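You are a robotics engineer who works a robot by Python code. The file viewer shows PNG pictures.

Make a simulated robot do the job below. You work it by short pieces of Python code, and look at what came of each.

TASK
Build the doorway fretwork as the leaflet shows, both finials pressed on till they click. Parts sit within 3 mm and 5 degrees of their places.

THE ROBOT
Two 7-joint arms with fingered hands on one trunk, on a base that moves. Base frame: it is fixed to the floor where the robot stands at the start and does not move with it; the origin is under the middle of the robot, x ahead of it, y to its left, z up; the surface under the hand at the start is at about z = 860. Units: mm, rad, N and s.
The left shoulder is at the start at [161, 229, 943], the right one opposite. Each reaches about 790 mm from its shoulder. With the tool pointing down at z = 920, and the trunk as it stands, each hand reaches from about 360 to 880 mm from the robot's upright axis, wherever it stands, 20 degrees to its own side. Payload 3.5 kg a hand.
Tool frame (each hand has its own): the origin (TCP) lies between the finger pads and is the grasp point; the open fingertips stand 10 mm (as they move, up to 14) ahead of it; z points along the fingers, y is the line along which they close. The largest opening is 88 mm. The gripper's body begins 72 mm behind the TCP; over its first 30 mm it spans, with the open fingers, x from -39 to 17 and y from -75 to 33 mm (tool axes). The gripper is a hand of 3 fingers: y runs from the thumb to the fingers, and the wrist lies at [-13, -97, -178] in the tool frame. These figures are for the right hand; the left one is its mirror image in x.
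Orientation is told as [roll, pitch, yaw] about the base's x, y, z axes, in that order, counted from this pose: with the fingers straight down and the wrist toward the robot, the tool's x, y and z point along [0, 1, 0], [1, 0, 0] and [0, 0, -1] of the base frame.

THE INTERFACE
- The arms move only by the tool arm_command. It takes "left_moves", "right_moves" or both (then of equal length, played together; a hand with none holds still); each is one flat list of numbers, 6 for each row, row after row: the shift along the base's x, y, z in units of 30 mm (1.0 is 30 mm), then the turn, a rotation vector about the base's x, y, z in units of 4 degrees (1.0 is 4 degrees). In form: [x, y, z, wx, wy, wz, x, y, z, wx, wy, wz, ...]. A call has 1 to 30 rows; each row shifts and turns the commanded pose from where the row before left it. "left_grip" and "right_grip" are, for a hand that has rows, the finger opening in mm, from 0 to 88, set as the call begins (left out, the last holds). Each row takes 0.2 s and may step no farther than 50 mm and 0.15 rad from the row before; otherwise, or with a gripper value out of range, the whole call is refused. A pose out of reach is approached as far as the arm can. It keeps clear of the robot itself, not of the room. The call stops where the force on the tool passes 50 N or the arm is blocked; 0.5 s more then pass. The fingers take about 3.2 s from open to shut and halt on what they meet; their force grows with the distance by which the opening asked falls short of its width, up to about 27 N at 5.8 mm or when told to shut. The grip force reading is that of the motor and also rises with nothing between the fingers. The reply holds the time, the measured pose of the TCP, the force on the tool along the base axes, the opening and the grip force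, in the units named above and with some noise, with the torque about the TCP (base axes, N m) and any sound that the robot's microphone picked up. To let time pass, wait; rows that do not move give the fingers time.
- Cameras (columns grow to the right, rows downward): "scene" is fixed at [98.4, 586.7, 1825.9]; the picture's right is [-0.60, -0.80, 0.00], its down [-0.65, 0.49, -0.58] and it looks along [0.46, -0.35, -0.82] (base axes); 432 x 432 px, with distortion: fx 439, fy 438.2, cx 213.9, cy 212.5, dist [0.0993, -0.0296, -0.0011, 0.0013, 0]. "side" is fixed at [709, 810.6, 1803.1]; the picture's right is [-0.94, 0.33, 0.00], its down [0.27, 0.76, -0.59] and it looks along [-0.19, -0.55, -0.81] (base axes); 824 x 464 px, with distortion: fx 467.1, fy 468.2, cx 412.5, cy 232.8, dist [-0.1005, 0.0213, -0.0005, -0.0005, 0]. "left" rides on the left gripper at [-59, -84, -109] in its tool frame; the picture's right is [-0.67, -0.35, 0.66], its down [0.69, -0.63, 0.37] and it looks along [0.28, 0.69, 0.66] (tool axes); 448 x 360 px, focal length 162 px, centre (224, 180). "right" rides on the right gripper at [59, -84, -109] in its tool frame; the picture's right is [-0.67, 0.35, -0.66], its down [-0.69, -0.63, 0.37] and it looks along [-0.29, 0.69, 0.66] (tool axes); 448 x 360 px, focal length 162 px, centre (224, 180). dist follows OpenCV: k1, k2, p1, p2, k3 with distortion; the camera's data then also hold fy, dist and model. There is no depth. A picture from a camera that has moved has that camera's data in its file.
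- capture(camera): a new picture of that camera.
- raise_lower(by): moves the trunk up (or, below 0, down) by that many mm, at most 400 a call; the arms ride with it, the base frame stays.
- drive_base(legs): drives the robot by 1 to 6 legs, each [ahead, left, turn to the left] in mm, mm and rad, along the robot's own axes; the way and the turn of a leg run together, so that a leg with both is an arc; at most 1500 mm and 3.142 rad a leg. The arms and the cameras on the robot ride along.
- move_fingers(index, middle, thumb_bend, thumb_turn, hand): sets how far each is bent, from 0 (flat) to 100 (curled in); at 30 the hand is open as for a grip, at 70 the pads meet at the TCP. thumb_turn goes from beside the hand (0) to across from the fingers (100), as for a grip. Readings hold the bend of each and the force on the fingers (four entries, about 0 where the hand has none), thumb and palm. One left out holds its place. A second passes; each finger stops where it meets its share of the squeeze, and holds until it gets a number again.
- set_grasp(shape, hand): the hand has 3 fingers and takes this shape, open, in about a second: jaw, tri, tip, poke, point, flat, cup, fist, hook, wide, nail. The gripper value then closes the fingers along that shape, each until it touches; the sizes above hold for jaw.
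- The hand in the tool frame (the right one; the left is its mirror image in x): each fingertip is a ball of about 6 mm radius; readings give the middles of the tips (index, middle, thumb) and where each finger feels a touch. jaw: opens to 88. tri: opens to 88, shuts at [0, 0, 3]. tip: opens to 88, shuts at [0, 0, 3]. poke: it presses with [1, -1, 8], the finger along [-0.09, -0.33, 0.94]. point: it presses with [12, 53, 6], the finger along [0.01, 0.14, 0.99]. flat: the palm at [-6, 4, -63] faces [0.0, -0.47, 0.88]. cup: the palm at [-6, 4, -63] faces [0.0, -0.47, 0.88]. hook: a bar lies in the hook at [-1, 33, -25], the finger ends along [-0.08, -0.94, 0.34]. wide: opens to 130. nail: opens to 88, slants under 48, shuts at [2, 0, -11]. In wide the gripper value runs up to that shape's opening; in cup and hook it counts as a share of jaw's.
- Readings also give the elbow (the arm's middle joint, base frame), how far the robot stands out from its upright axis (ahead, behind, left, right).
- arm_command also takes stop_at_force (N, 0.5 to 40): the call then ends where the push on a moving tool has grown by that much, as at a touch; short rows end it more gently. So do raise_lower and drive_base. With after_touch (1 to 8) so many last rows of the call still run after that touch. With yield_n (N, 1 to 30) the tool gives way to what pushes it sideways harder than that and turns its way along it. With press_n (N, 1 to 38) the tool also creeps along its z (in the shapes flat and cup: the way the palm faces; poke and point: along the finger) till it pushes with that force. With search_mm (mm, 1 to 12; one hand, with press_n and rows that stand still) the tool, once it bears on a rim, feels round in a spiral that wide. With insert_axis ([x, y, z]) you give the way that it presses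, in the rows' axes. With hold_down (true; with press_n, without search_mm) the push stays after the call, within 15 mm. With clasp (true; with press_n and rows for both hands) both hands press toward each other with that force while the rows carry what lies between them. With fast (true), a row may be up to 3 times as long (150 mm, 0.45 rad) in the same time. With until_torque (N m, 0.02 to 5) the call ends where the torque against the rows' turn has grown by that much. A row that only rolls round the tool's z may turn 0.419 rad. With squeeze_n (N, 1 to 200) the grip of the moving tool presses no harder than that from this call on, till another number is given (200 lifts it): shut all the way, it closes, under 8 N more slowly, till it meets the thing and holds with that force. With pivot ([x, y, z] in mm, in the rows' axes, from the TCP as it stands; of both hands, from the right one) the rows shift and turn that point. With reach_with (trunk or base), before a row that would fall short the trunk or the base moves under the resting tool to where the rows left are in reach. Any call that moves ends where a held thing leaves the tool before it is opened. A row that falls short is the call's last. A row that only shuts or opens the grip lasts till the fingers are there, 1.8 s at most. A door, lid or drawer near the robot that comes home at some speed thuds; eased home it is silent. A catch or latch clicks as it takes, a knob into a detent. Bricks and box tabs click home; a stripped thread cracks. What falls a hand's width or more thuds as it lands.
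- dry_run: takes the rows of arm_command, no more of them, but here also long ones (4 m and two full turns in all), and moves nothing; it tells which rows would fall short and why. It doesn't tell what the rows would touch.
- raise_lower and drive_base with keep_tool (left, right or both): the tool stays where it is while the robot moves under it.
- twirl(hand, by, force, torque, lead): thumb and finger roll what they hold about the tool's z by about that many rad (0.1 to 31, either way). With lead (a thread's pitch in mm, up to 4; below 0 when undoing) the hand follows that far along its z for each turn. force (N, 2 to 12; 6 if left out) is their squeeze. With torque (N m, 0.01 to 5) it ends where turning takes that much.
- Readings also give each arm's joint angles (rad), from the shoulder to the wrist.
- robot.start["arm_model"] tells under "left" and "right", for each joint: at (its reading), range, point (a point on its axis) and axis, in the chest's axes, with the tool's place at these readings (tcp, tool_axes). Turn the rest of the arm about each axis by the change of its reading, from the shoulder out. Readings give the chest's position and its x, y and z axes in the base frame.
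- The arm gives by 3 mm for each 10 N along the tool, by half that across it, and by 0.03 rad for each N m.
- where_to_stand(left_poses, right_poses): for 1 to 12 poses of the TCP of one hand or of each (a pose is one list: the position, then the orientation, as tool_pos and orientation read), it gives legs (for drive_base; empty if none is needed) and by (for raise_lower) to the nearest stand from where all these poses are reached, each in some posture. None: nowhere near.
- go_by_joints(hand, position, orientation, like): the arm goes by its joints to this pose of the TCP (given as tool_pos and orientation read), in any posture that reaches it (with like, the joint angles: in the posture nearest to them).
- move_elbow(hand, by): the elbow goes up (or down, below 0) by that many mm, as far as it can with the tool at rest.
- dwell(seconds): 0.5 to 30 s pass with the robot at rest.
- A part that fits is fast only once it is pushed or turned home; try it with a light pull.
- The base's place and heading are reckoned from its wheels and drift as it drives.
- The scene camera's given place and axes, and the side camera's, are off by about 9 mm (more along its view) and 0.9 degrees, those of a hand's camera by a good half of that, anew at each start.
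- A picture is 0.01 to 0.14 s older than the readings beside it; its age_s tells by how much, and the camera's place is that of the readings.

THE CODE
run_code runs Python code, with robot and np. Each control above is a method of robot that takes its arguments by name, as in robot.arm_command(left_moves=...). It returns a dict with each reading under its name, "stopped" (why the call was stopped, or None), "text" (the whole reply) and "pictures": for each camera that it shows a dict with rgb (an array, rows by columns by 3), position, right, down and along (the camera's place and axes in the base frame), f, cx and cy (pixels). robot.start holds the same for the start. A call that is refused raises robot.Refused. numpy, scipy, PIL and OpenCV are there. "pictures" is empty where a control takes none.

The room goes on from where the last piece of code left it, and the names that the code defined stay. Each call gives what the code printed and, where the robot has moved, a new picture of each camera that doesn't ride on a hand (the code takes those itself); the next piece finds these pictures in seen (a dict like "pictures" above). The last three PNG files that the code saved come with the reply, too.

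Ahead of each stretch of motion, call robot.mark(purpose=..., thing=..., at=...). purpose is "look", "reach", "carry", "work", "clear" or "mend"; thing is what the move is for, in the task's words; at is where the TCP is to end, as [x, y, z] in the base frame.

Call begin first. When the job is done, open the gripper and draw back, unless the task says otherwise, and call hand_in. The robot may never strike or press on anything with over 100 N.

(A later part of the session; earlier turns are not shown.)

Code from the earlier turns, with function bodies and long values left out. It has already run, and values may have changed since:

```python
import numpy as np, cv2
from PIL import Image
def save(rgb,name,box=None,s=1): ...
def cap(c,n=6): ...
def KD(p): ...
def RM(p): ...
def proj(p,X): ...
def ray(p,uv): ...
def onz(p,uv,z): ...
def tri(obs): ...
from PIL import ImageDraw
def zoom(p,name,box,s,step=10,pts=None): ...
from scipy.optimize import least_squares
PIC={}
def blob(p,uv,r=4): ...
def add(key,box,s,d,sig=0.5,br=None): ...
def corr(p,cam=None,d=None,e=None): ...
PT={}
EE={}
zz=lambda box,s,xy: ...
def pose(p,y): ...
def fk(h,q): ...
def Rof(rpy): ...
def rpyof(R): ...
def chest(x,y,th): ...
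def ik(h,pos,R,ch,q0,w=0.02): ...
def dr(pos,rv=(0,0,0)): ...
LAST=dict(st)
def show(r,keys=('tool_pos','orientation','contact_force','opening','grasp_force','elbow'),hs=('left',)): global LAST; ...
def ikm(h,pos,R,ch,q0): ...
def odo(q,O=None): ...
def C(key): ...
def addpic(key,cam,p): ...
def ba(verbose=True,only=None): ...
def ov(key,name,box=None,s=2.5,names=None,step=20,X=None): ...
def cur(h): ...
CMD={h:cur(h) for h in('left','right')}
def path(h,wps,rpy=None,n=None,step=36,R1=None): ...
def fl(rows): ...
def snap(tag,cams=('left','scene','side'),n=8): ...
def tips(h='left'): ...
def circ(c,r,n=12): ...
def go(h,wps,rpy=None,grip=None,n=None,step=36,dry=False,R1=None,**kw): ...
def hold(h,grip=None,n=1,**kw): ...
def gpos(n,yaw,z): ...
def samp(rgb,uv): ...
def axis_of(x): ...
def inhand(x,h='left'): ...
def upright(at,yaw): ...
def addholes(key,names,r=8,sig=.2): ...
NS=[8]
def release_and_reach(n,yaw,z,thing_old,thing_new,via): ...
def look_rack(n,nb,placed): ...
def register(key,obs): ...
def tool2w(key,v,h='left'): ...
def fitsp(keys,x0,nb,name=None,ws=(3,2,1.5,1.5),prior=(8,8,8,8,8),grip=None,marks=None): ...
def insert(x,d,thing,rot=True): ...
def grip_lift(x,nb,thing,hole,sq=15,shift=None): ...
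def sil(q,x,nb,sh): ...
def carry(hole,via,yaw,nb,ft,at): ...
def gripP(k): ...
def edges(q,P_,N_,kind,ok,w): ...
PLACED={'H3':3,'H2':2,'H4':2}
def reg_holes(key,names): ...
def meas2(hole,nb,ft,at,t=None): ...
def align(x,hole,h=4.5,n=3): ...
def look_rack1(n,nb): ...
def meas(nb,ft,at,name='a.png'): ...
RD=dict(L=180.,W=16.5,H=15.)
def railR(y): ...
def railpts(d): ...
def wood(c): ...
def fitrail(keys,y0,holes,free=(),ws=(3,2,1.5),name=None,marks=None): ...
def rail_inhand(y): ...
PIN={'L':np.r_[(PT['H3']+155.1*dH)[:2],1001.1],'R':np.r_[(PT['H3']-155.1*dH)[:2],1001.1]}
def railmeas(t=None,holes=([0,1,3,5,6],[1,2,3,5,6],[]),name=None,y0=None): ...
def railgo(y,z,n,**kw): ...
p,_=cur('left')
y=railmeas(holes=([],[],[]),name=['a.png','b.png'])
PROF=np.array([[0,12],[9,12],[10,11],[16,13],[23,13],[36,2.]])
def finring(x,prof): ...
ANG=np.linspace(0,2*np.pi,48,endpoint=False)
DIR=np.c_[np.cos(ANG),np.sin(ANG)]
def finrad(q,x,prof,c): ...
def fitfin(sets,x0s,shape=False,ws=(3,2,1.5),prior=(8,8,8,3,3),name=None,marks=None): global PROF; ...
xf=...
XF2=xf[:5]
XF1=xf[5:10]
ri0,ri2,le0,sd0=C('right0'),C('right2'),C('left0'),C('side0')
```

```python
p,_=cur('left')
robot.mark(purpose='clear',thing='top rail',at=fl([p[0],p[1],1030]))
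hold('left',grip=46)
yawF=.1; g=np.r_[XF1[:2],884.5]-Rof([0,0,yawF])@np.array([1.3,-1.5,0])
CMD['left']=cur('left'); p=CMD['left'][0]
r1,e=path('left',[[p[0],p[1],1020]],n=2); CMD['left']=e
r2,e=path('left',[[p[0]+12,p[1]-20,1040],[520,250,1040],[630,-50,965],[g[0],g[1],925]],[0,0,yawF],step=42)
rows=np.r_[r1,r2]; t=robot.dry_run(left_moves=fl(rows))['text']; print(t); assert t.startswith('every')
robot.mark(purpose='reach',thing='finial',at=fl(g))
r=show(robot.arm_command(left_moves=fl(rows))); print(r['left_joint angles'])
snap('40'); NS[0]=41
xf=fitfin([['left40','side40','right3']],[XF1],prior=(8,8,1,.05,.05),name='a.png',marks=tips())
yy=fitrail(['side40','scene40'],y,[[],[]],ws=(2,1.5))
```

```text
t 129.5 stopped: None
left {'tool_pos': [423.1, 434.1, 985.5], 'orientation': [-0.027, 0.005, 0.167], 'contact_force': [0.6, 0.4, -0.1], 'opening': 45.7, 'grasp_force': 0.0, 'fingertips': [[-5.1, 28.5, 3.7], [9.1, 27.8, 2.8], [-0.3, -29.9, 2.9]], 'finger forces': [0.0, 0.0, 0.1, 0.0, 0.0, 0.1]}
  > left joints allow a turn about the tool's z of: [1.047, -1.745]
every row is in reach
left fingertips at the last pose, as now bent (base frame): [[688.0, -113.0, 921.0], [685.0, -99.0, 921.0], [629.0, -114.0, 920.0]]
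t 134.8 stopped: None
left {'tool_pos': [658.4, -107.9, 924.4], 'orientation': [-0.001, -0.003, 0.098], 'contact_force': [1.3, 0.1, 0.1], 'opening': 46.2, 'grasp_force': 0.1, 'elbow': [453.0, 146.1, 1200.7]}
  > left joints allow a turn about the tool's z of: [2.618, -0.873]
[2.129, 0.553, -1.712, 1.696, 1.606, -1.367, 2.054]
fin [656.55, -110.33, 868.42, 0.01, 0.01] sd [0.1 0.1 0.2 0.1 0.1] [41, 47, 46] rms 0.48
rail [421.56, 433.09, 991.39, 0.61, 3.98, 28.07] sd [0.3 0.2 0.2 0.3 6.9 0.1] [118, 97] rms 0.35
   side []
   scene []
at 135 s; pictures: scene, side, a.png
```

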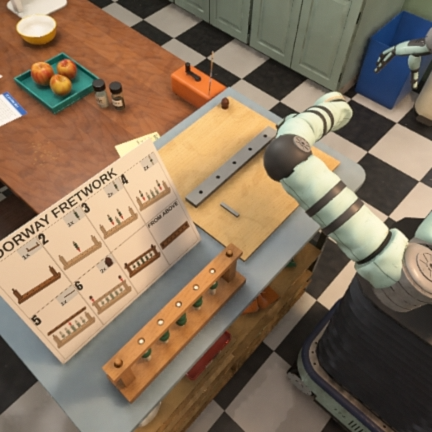

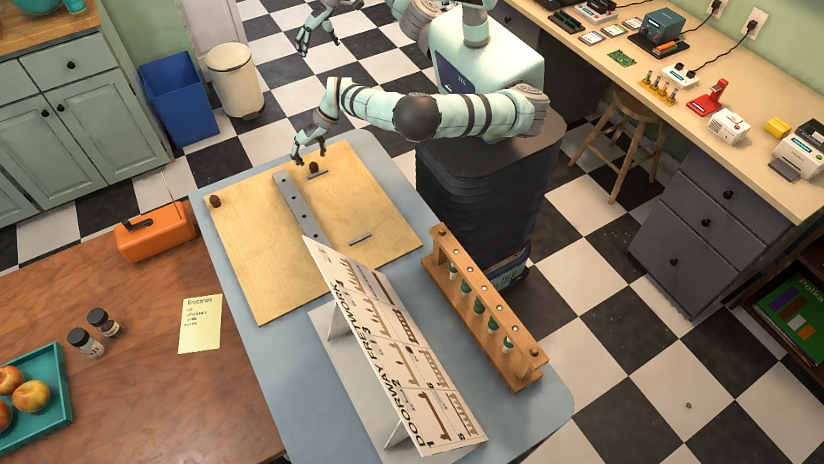

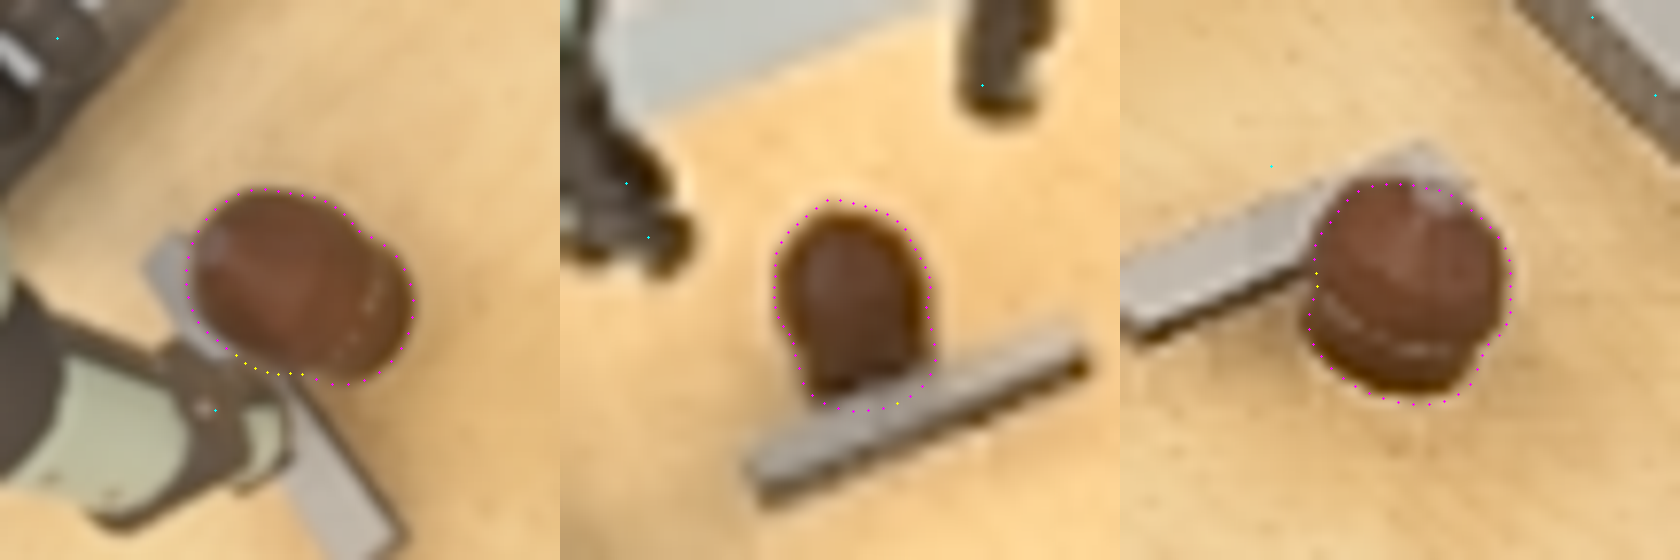

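```python
g=np.r_[xf[:2]+[.2,-.3],885]-Rof([0,0,yawF])@np.array([1.3,-1.5,0])
r=go('left',[g],[0,0,yawF],grip=36,n=4); print(r['left_finger forces'])
assert abs(r['left_contact_force'][2])<5
r=hold('left',grip=10,n=1,squeeze_n=22); print(r.get('left_touch'))
snap('41'); NS[0]=42
xf=fitfin([['left41','side41']],[xf],prior=(8,8,2,2,2),name='a.png',marks=tips())
```

```text
t 136.0 stopped: None
left {'tool_pos': [659.1, -115.5, 884.1], 'orientation': [0.0, 0.0, 0.1], 'contact_force': [0.6, 0.2, -0.4], 'opening': 35.7, 'grasp_force': 0.1, 'elbow': [465.7, 135.4, 1174.6]}
  > left joints allow a turn about the tool's z of: [2.443, -1.047]
  aim [ 658.4 -111.8  885. ] err [ 0.7 -3.7 -0.9]
[0.1, 0.0, 0.0, 0.1, 0.0, 0.0]
t 137.3 stopped: None
left {'tool_pos': [659.2, -116.5, 885.2], 'orientation': [-0.001, -0.001, 0.098], 'contact_force': [3.6, -4.7, 0.9], 'opening': 16.6, 'grasp_force': 22.4, 'fingertips': [[-4.3, 5.1, -0.1], [8.1, 15.0, 3.1], [-4.1, -5.7, -1.3]], 'finger forces': [0.0, 8.0, 0.1, 0.1, 10.8, 0.0]}
  > left joints allow a turn about the tool's z of: [2.443, -1.047]
[None, [9.1, 11.7, 3.0], [0.2, -2.8, 2.4]]
fin [658.1, -106.66, 871.62, -7.22, 1.84] sd [0.4 0.3 0.4 2.9 2.7] [10, 33] rms 0.53
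at 137 s; pictures: scene, side, a.png
```

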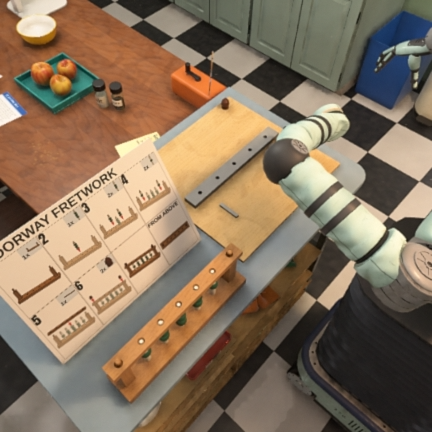

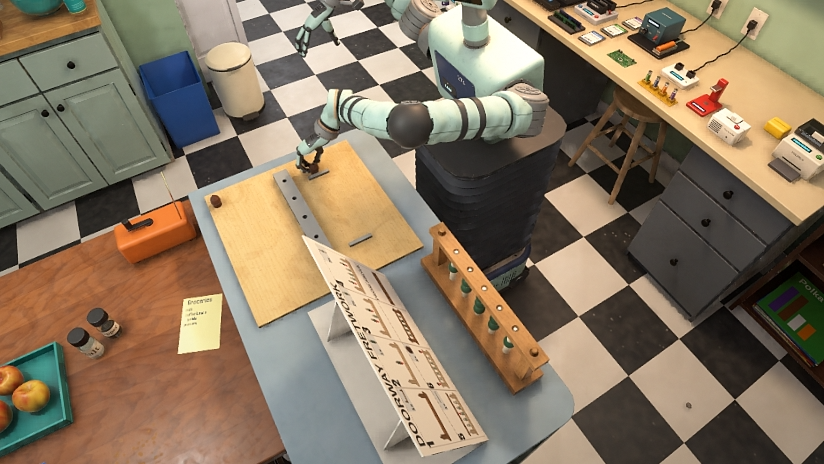

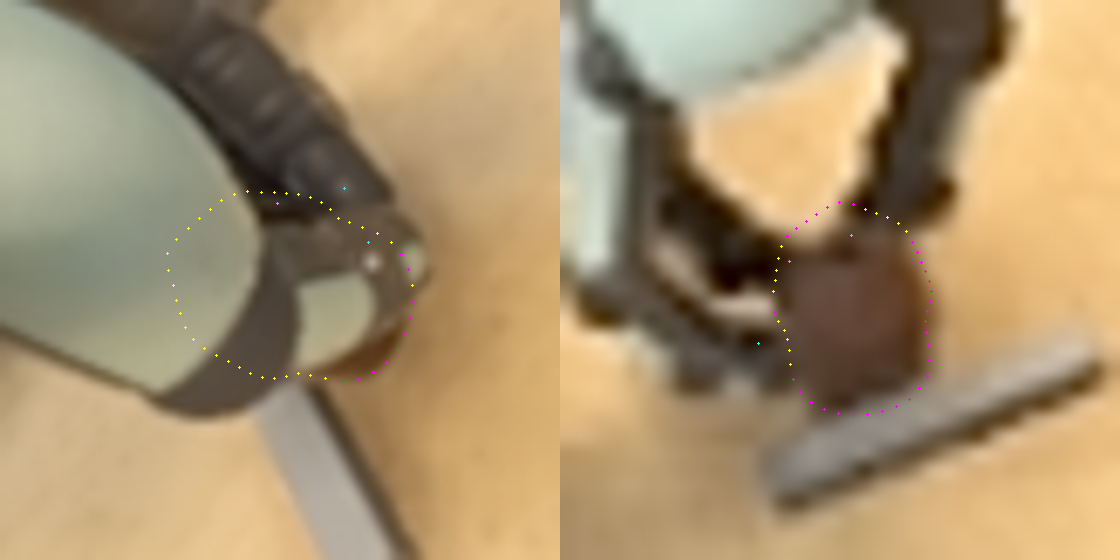

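```python
snap('41',('right',))
ov('right41','a.png',(80,85,145,145),14,X=tips(),step=10)
ov('side41','b.png',(290,145,340,190),18,X=np.r_[tips(),finring(XF1,PROF)[[0,-1],::4].reshape(-1,3)],step=10)
ov('left41','c.png',(200,170,280,260),10,X=tips(),step=10)
print(LAST['left_joint angles'],LAST['chest position'])
```

```text
[2.063, 0.494, -1.74, 1.67, 1.515, -1.342, 2.103] [157.7, -145.9, 1082.5]
at 137 s; pictures: a.png, b.png, c.png
```

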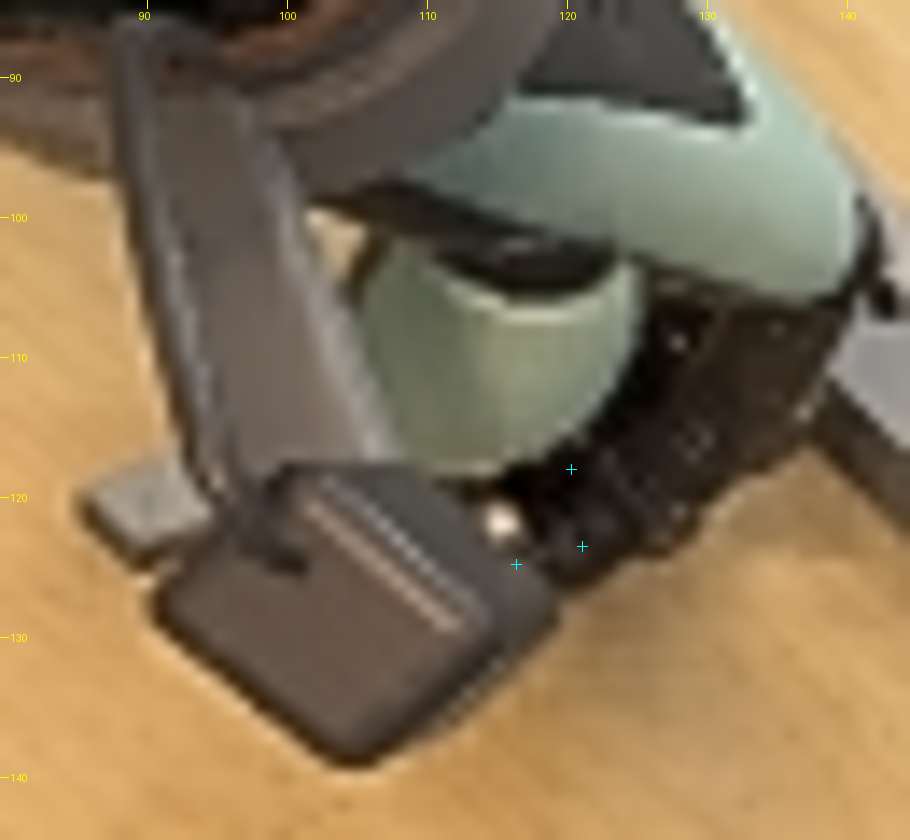

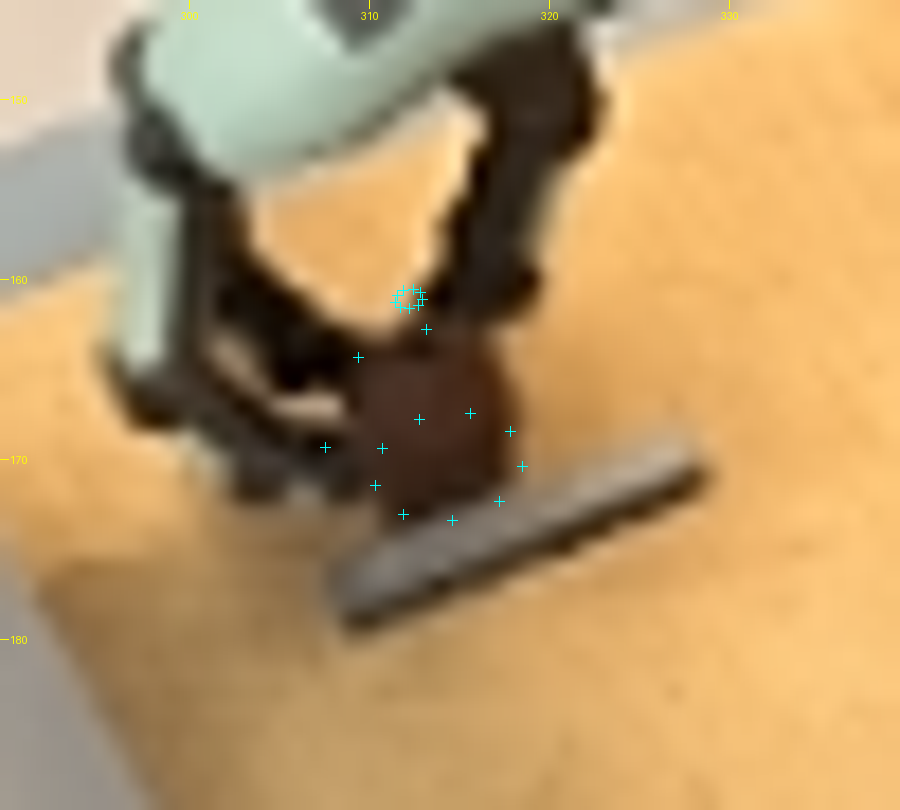

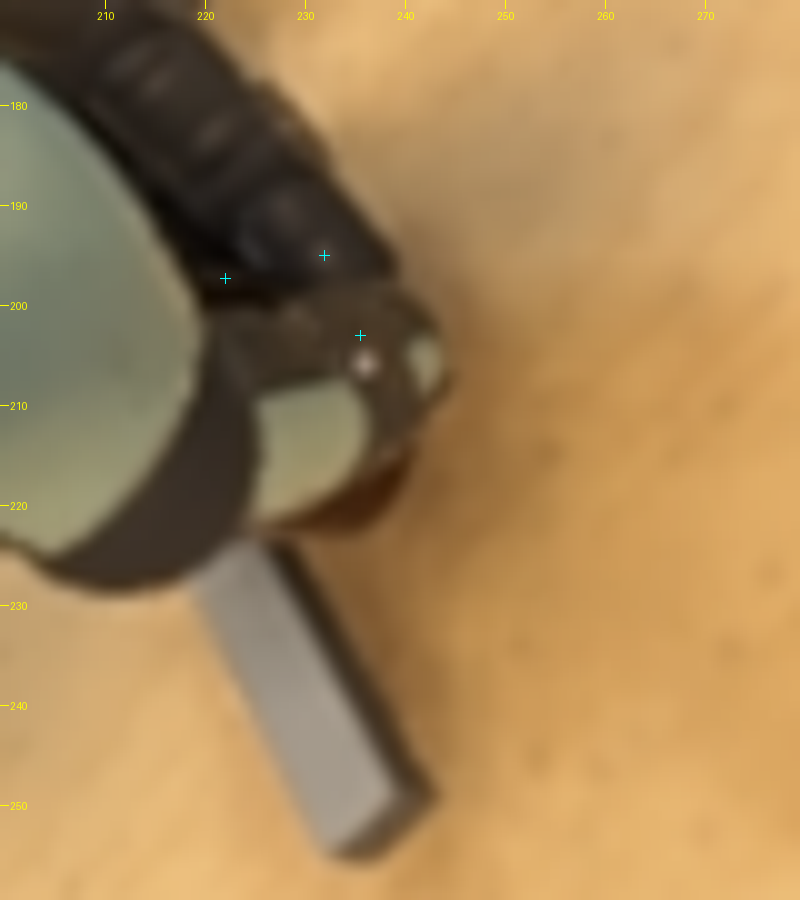

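```python
robot.mark(purpose='mend',thing='finial',at=[658,-110,884])
r=hold('left',grip=36)
snap('42'); NS[0]=43
xf=fitfin([['left42','side42']],[np.r_[657,-109,868.4,0,0]],prior=(8,8,.5,.05,.05),name='a.png',marks=tips(),ws=(5,3,2,1.5))
p,R=cur('left'); print(R.T@(xf[:3]-p))
```

```text
t 139.2 stopped: None
left {'tool_pos': [658.8, -115.7, 885.3], 'orientation': [0.001, -0.001, 0.1], 'contact_force': [0.0, -0.9, -0.6], 'opening': 42.1, 'grasp_force': 0.0, 'fingertips': [[-5.6, 23.5, 4.1], [8.3, 23.3, 3.5], [2.3, -31.4, 2.9]], 'finger forces': [0.1, 0.0, 0.0, 0.0, 0.0, 0.1]}
  > left joints allow a turn about the tool's z of: [2.443, -1.047]
fin [647.61, -108.21, 869.4, 0.0, 0.0] sd [0.2 0.2 0.3 0.1 0.1] [17, 41] rms 0.46
[  8.6 -10.4  15.9]
at 140 s; pictures: scene, side, a.png
```

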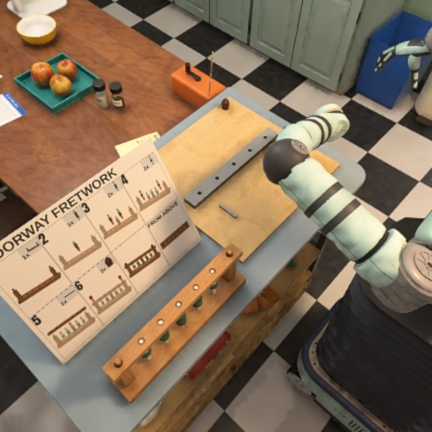

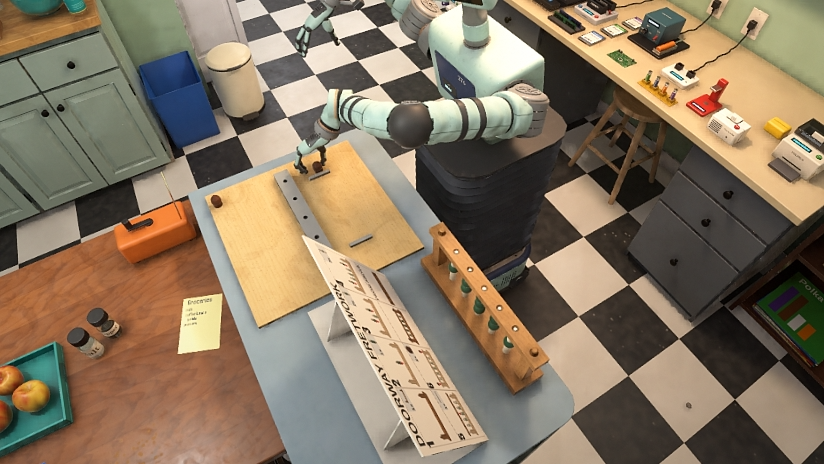

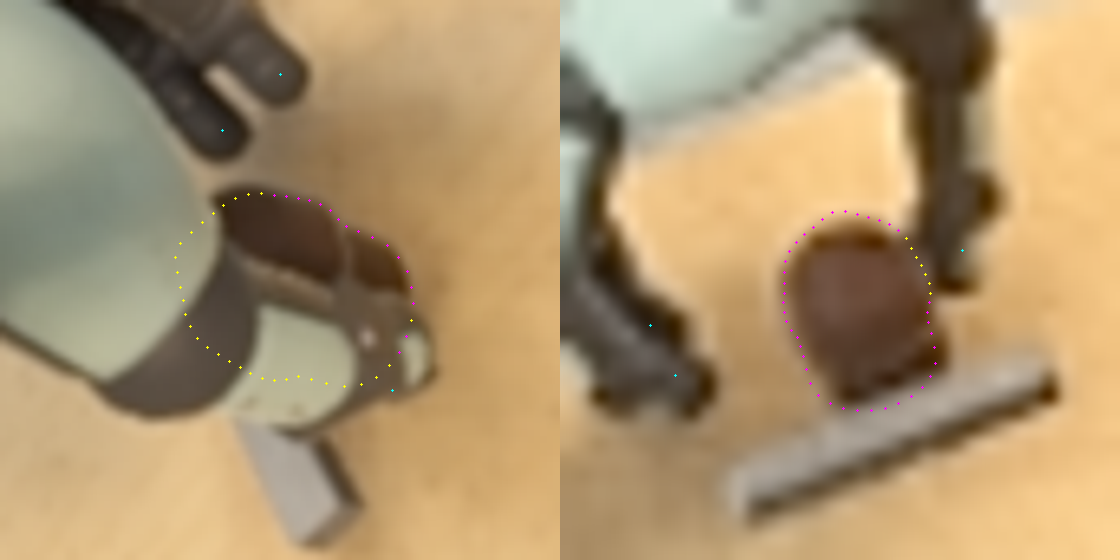

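```python
snap('43',('left','side','right','scene')); NS[0]=44
xf=fitfin([['left43','side43']],[xf],prior=(8,8,.5,3,3),name='a.png',marks=tips(),ws=(3,2,1.5))
xf=fitfin([['left43','side43']],[np.r_[xf[:2],868.4,0,0]],prior=(8,8,.1,.05,.05),name='a.png',marks=tips(),ws=(2,1.5))
p,R=cur('left'); print(R.T@(xf[:3]-p))
XF2=fitfin([['side43','scene43','right43']],[XF2],prior=(8,8,.1,.05,.05),name='b.png',ws=(4,2,1.5))
```

```text
fin [645.96, -109.21, 870.38, 15.75, 8.99] sd [0.3 0.3 0.3 2.5 2.1] [21, 41] rms 0.47
fin [647.2, -108.49, 868.44, 0.0, 0.0] sd [0.2 0.2 0.1 0.1 0.1] [16, 41] rms 0.51
[  8.3 -10.8  16.9]
fin [921.56, -81.59, 868.05, -0.0, -0.0] sd [0.1 0.1 0.1 0.  0.1] [48, 48, 46] rms 0.28
at 140 s; pictures: a.png, b.png
```

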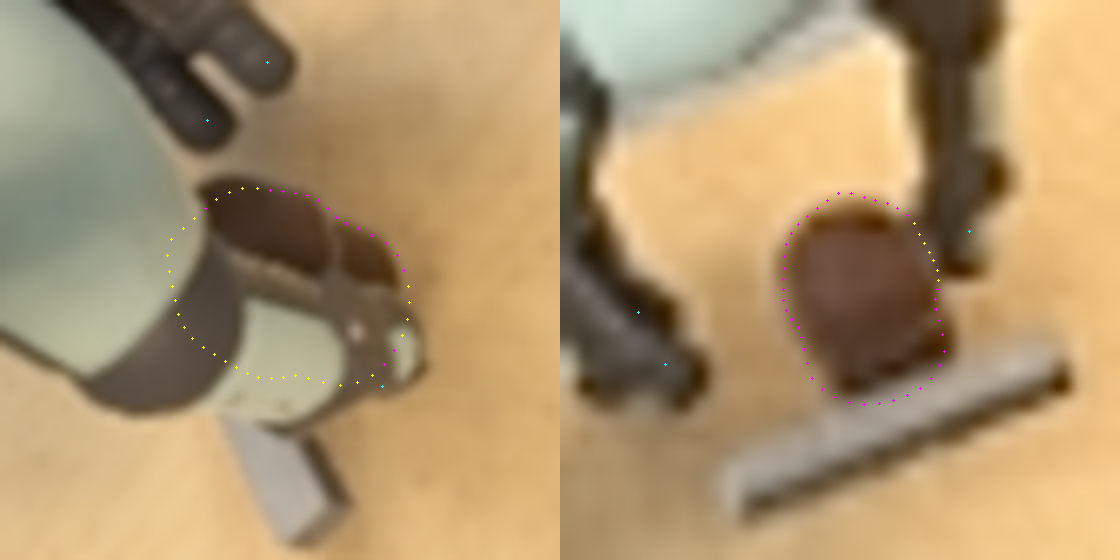

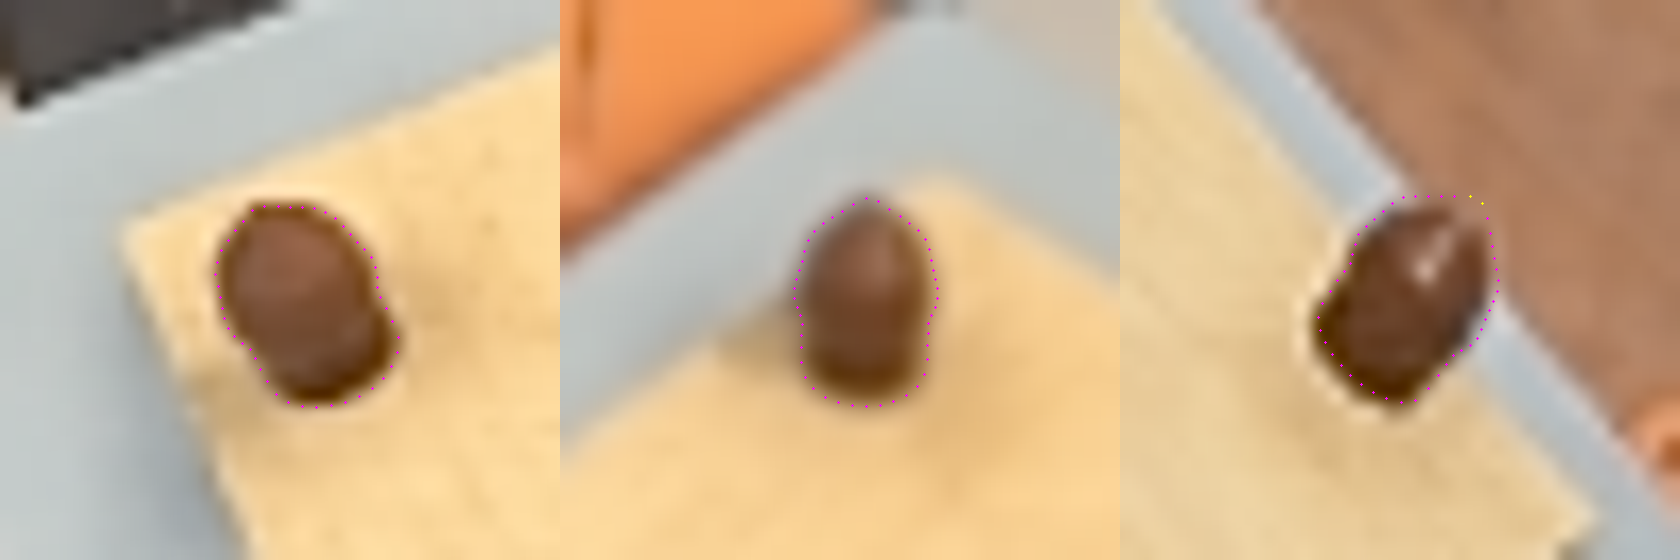

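```python
xt=fitfin([['left43','side43']],[np.r_[645.5,-109.5,870.5,18,12]],prior=(8,8,2,30,30),ws=(2,1.5,1.5))
c=xt[:3]+axis_of(xt)*13; print(c)
g=np.r_[c[:2],885]-Rof([0,0,yawF])@np.array([1.3,-2,0])
robot.mark(purpose='mend',thing='finial',at=fl(g))
r=go('left',[g],[0,0,yawF],n=3); print(r['left_finger forces'],r['left_fingertips'])
snap('44',('left','side')); NS[0]=45
xf=fitfin([['left44','side44']],[xt],prior=(8,8,2,30,30),name='a.png',marks=tips(),ws=(3,2,1.5,1.5))
p,R=cur('left'); print(R.T@(xf[:3]+axis_of(xf)*13-p))
```

```text
fin [645.6, -109.46, 870.58, 18.66, 10.82] sd [0.3 0.3 0.3 2.3 2. ] [21, 41] rms 0.40
[ 648.  -108.1  883.3]
t 140.4 stopped: None
left {'tool_pos': [650.5, -107.2, 884.3], 'orientation': [0.0, -0.002, 0.099], 'contact_force': [0.4, 0.2, 0.0], 'opening': 36.2, 'grasp_force': 0.1, 'elbow': [459.0, 144.6, 1182.1]}
  > left joints allow a turn about the tool's z of: [2.618, -1.047]
  aim [ 650.1 -109.2  885. ] err [ 0.4  2.  -0.7]
[0.0, 0.0, 0.1, 0.1, 0.0, 0.0] [[-5.6, 23.5, 4.1], [8.3, 23.3, 3.5], [0.3, -25.3, 2.9]]
fin [647.25, -106.54, 868.59, -3.0, -1.15] sd [0.3 0.2 0.3 1.9 1.1] [23, 43] rms 0.49
[ 0.9 -3.6  2.7]
at 140 s; pictures: scene, side, a.png
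```

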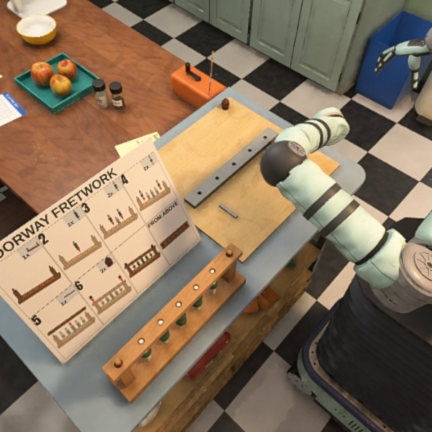

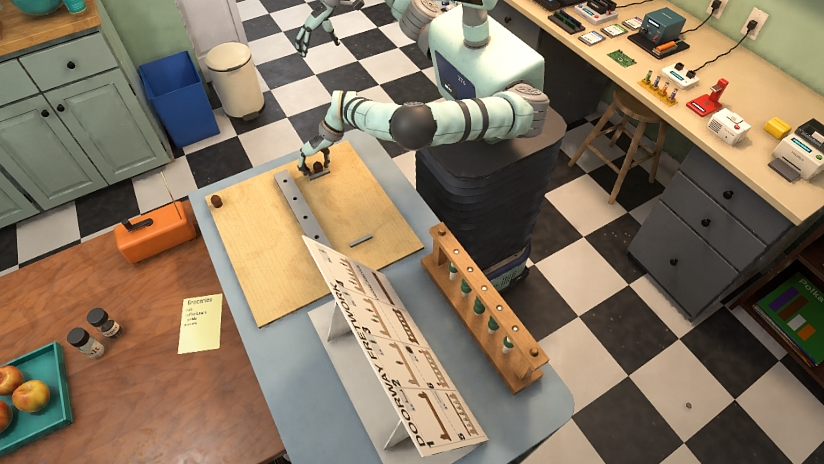

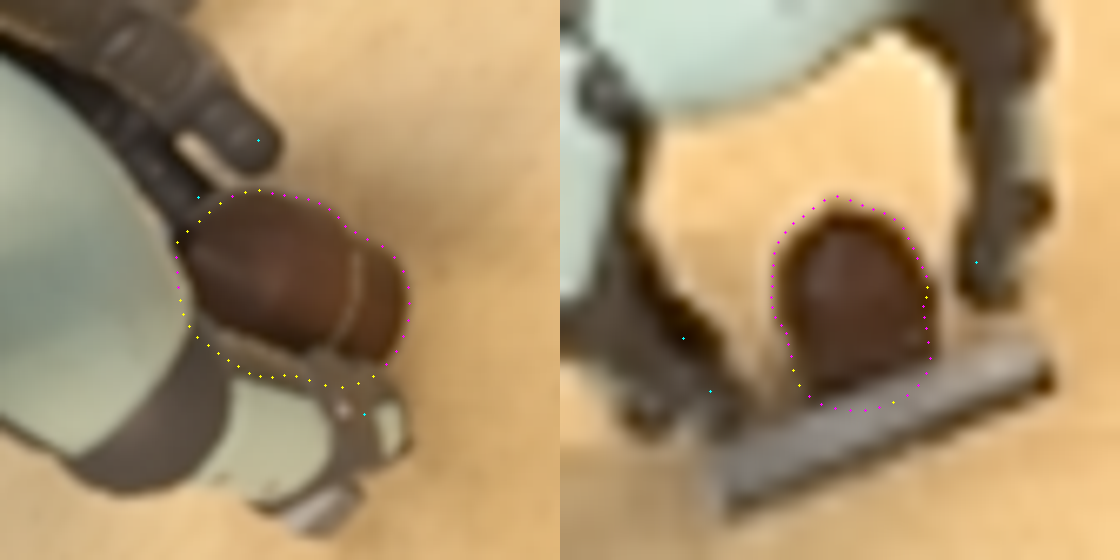

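```python
r=show(robot.arm_command(left_moves=fl(np.array([-1.5,-.2,0])/30)+[0.]*(3+6*5),left_grip=12,squeeze_n=16),keys=('tool_pos','contact_force','opening','grasp_force','fingertips','finger forces','touch'))
snap('45',('left','side')); NS[0]=46
xf=fitfin([['left45','side45']],[xf],prior=(8,8,2,10,10),name='a.png',marks=tips(),ws=(3,2,1.5,1.5))
p,R=cur('left'); print(R.T@(xf[:3]+axis_of(xf)*13-p))
```

```text
t 142.1 stopped: None
left {'tool_pos': [648.8, -107.9, 883.6], 'contact_force': [0.5, -1.5, -0.1], 'opening': 15.0, 'grasp_force': 13.4, 'fingertips': [[-4.5, 12.4, 4.2], [8.9, 12.8, 2.0], [-0.2, -15.1, 1.3]], 'finger forces': [9.9, 5.0, 0.0, 0.1, 14.0, 0.0], 'touch': [[-3.8, 10.2, 2.9], [8.1, 10.2, 2.9], [0.4, -11.6, 0.5]]}
  > left joints allow a turn about the tool's z of: [2.618, -1.047]
fin [648.72, -106.3, 869.85, -1.61, 4.62] sd [0.6 0.4 0.5 3.6 3.5] [13, 26] rms 0.45
[ 2.2 -0.1  0.8]
at 142 s; pictures: scene, side, a.png
```

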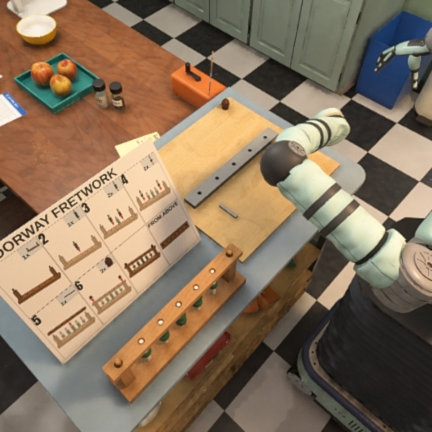

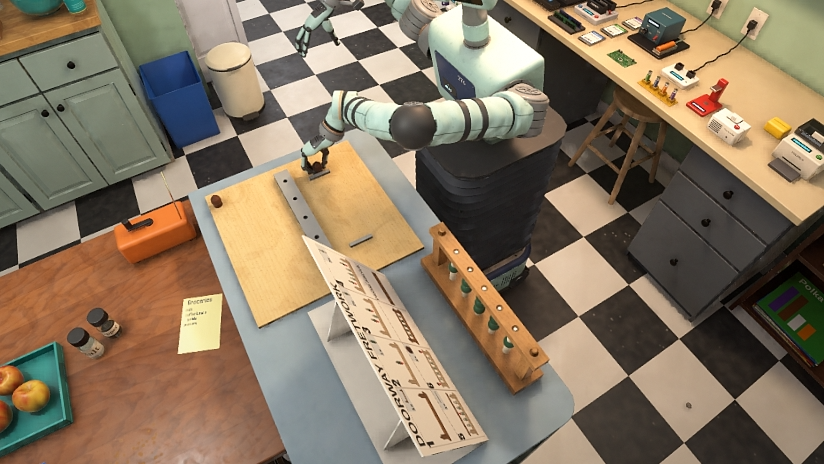

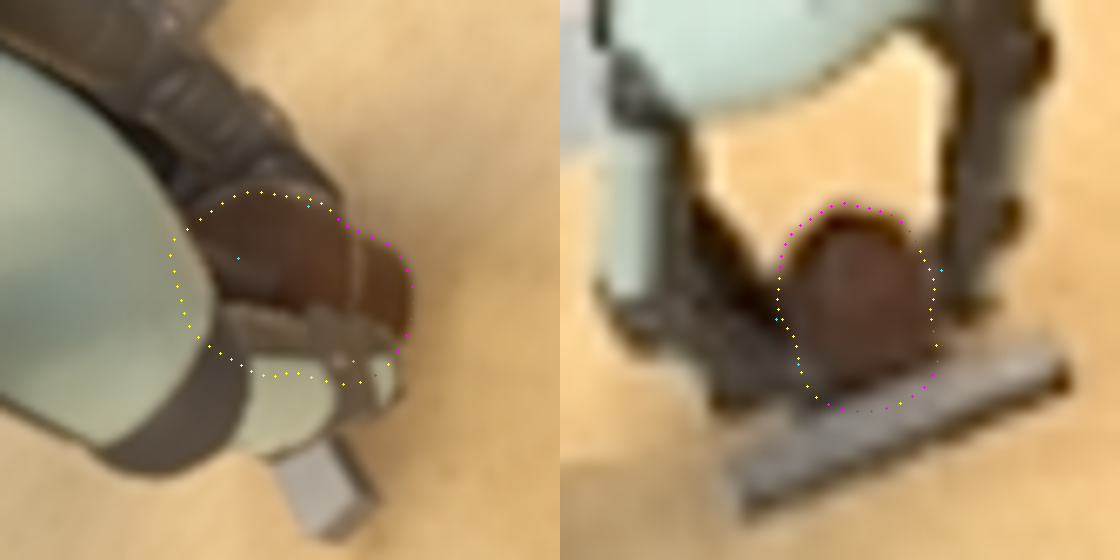

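```python
robot.mark(purpose='carry',thing='finial',at=fl(PIN['L']+[0,0,5]))
p,R=cur('left'); fb=R.T@(xf[:3]-p); fa=R.T@axis_of(xf)
r=go('left',[p+[0,-1,20],p+[-8,14,58]],n=4); print(r['left_finger forces'],r['left_fingertips'])
def finmeas(h='left',t=None,cams=None,reg=None,prior=(3,3,1.5,10,10),marks=None):
    global fb,fa
    cams=cams or (h,'side','scene')
    if t is None: t=str(NS[0]); NS[0]+=1; snap(t,cams)
    k=h+t
    if reg: reg(k)
    b=tool2w(k,fb,h); a=tool2w(k,fb+fa,h)-b
    x=fitfin([[c+t for c in cams]],[np.r_[b,a[:2]/a[2]*100]],prior=prior,name='a.png',marks=marks,ws=(3,2,1.5,1.5))
    o=tool2w(k,[0,0,0],h); Rw=np.array([tool2w(k,e,h)-o for e in np.eye(3)]).T
    fb=Rw.T@(x[:3]-o); fa=Rw.T@axis_of(x); print('in hand',fb,fa*100,'tag',t); return x
xf=finmeas(cams=('left','side','right'))
```

```text
t 143.5 stopped: None
left {'tool_pos': [642.7, -94.0, 942.5], 'orientation': [0.0, -0.001, 0.1], 'contact_force': [-0.4, 0.2, 0.2], 'opening': 14.8, 'grasp_force': 14.2, 'elbow': [441.9, 163.8, 1216.2]}
  > left joints allow a turn about the tool's z of: [2.618, -1.047]
  aim [640.8 -93.9 941.6] err [ 1.9 -0.1  0.9]
[9.8, 4.6, 0.1, 0.0, 13.2, 0.0] [[-4.5, 12.4, 4.2], [8.9, 12.8, 2.0], [-0.2, -15.1, 1.3]]
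fin [639.45, -92.34, 927.97, 7.32, 2.84] sd [0.3 0.3 0.2 2.2 2.1] [12, 28, 18] rms 0.39
in hand [ 2.  -3.1 14.5] [  2.1   7.6 -99.7] tag 46
at 144 s; pictures: scene, side, a.png
```

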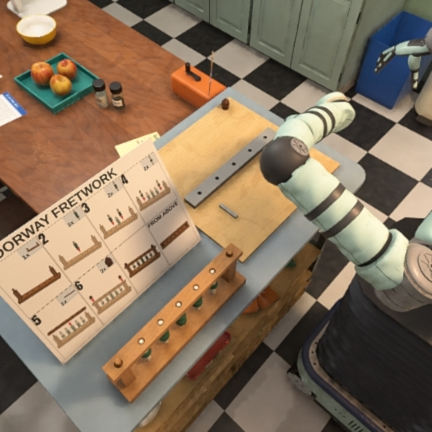

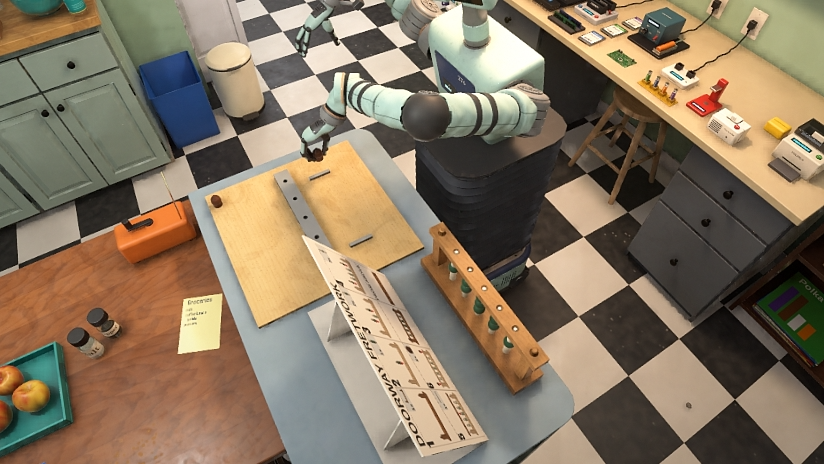

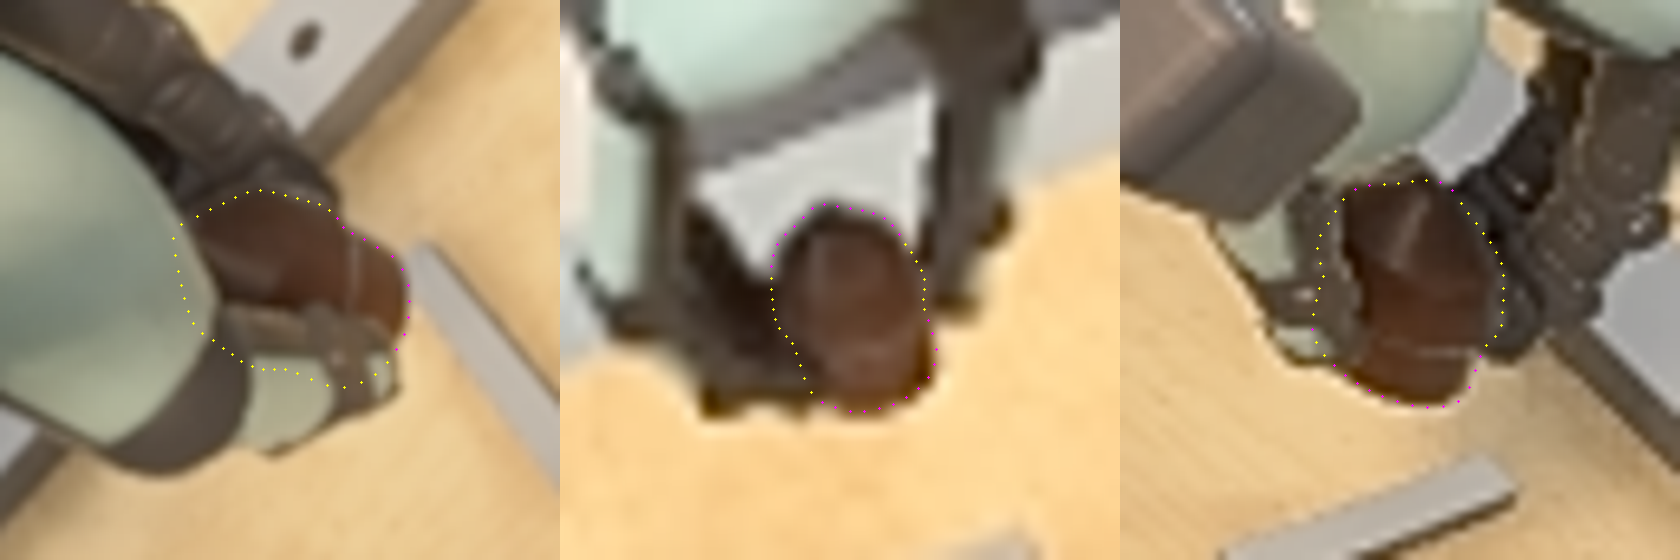

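```python
fa=np.array([.02,.045,-1]); fa/=np.linalg.norm(fa); fb=np.array([2,-2.7,14.5])
R1=upright(fa,.15); tg=PIN['L']+[0,0,9]-R1@fb
r=go('left',[[585,70,1005],[490,330,1052],tg+[12,-35,22],tg],R1=R1,step=42); print(r['left_finger forces'],r['left_fingertips'],r['left_joint angles'])
YR=np.r_[421.45,433.4,991.3,0,0,28.1]
def wblob(q,uv,r=9):
    p=dict(q); p['rgb']=255-q['rgb'][...,::-1]; return blob(p,uv,r)
TEN={n:np.r_[PT[n][:2],990.] for n in PLACED}
q=C('left38'); 
for n in TEN: TEN[n]=onz(q,wblob(q,proj(q,TEN[n])[0]),990.); print(n,TEN[n]-PT[n])
def regrail(key):
    e=np.zeros(6); Pl,Tl,N1,N2=railpts(RD); R=railR(YR); Pw=YR[:3]+Pl@R.T
    for w in (4,2,1.5):
        q=odo(corr(PIC[key],e=e)); obs=[]
        for n,X in TEN.items():
            uv=proj(q,X)[0]
            if (X-q['position'])@q['along']>20 and 16<uv[0]<431 and 16<uv[1]<343:
                b=wblob(q,uv,11)
                if np.linalg.norm(b-uv)<w*1.5 and samp(q['rgb'],b[None])[0,2]>120: obs.append((X,b))
        v=q['position']-Pw; f1=((N1@R.T)*v).sum(1)>0; f2=((N2@R.T)*v).sum(1)>0
        uv=proj(q,Pw); tg=proj(q,Pw+Tl@R.T)-uv; n=np.c_[tg[:,1],-tg[:,0]]; n/=np.linalg.norm(n,axis=1)[:,None]
        n*=np.sign(((proj(q,Pw+(N1+N2)@R.T)-uv)*n).sum(1))[:,None]
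        s=np.arange(-w-2,w+2.01,.25); pr=samp(q['rgb'],uv[:,None]+n[:,None]*s[None,:,None]); E=[]
        for i in np.where((f1|f2)&(-v@q['along']>20))[0]:
            if not(4<uv[i,0]<443 and 4<uv[i,1]<355): continue
            g=np.linalg.norm(pr[i,4:]-pr[i,:-4],axis=1); sg=s[2:-2]; j=np.where(np.abs(sg)<=w,g,0).argmax()
            if g[j]<9 or abs(sg[j])>=w or not wood(pr[i,max(j+2-7,0)]): continue
            m=(np.abs(sg-sg[j])<=1); ww=np.clip(g[m]-.6*g[j],0,None); E.append((i,uv[i]+n[i]*(ww*sg[m]).sum()/ww.sum(),n[i]))
        def f(e):
            q=odo(corr(PIC[key],e=e))
            return np.concatenate([(proj(q,X)[0]-uv)/.2 for X,uv in obs]+[((proj(q,Pw[[a[0] for a in E]])-[a[1] for a in E])*[a[2] for a in E]).sum(1)/.7,e/RS])
        s_=least_squares(f,e,loss='soft_l1'); e=s_.x
    EE[key]=e; print('reg',e,len(obs),len(E),'rms %.2f'%(np.sqrt(np.mean(s_.fun**2))))
RS=np.array([1,1,1,2,2,2.])
pm=lambda n:np.r_[circ(PIN[n],6),circ(PIN[n]-[0,0,9.8],8.3,16)]
xf=finmeas(reg=regrail,marks=pm('L')); print('pin - base',PIN['L']-xf[:3])
ov('left%d'%(NS[0]-1),'b.png',(170,60,420,290),4.5,X=np.r_[pm('L'),list(TEN.values())],step=10)
```

```text
t 148.8 stopped: None
left {'tool_pos': [394.1, 582.8, 1023.7], 'orientation': [0.023, -0.04, 0.152], 'contact_force': [0.1, -0.3, -0.1], 'opening': 14.9, 'grasp_force': 13.8, 'elbow': [83.0, 376.7, 1152.0]}
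  > left joints allow a turn about the tool's z of: [0.349, -2.269]
  aim [ 396.1  583.9 1024.7] err [-2.  -1.1 -1. ]
[9.6, 4.6, 0.0, 0.0, 13.3, 0.0] [[-4.5, 12.4, 4.2], [8.9, 12.8, 2.0], [-0.2, -15.1, 1.3]] [2.243, 2.19, -1.936, 1.297, 2.381, -1.335, -0.185]
H3 [ -0.3  -0.8 105.8]
H2 [ -0.5  -0.7 105.7]
H4 [ -0.6  -0.3 105.7]
H1 [ -0.3  -1.  105.7]
H5 [ -0.9   0.2 105.8]
reg [-0.8 -0.7 -0.  -0.1  0.7  0.7] 3 97 rms 0.59
fin [396.58, 585.27, 1008.85, -16.07, -5.03] sd [0.4 0.3 0.6 1.5 1.9] [18, 14, 0] rms 0.41
in hand [ 1.7  1.6 15.7] [ -0.2 -12.5 -99.2] tag 47
pin - base [-2.9  0.6 -7.7]
at 149 s; pictures: scene, side, a.png, b.png
```

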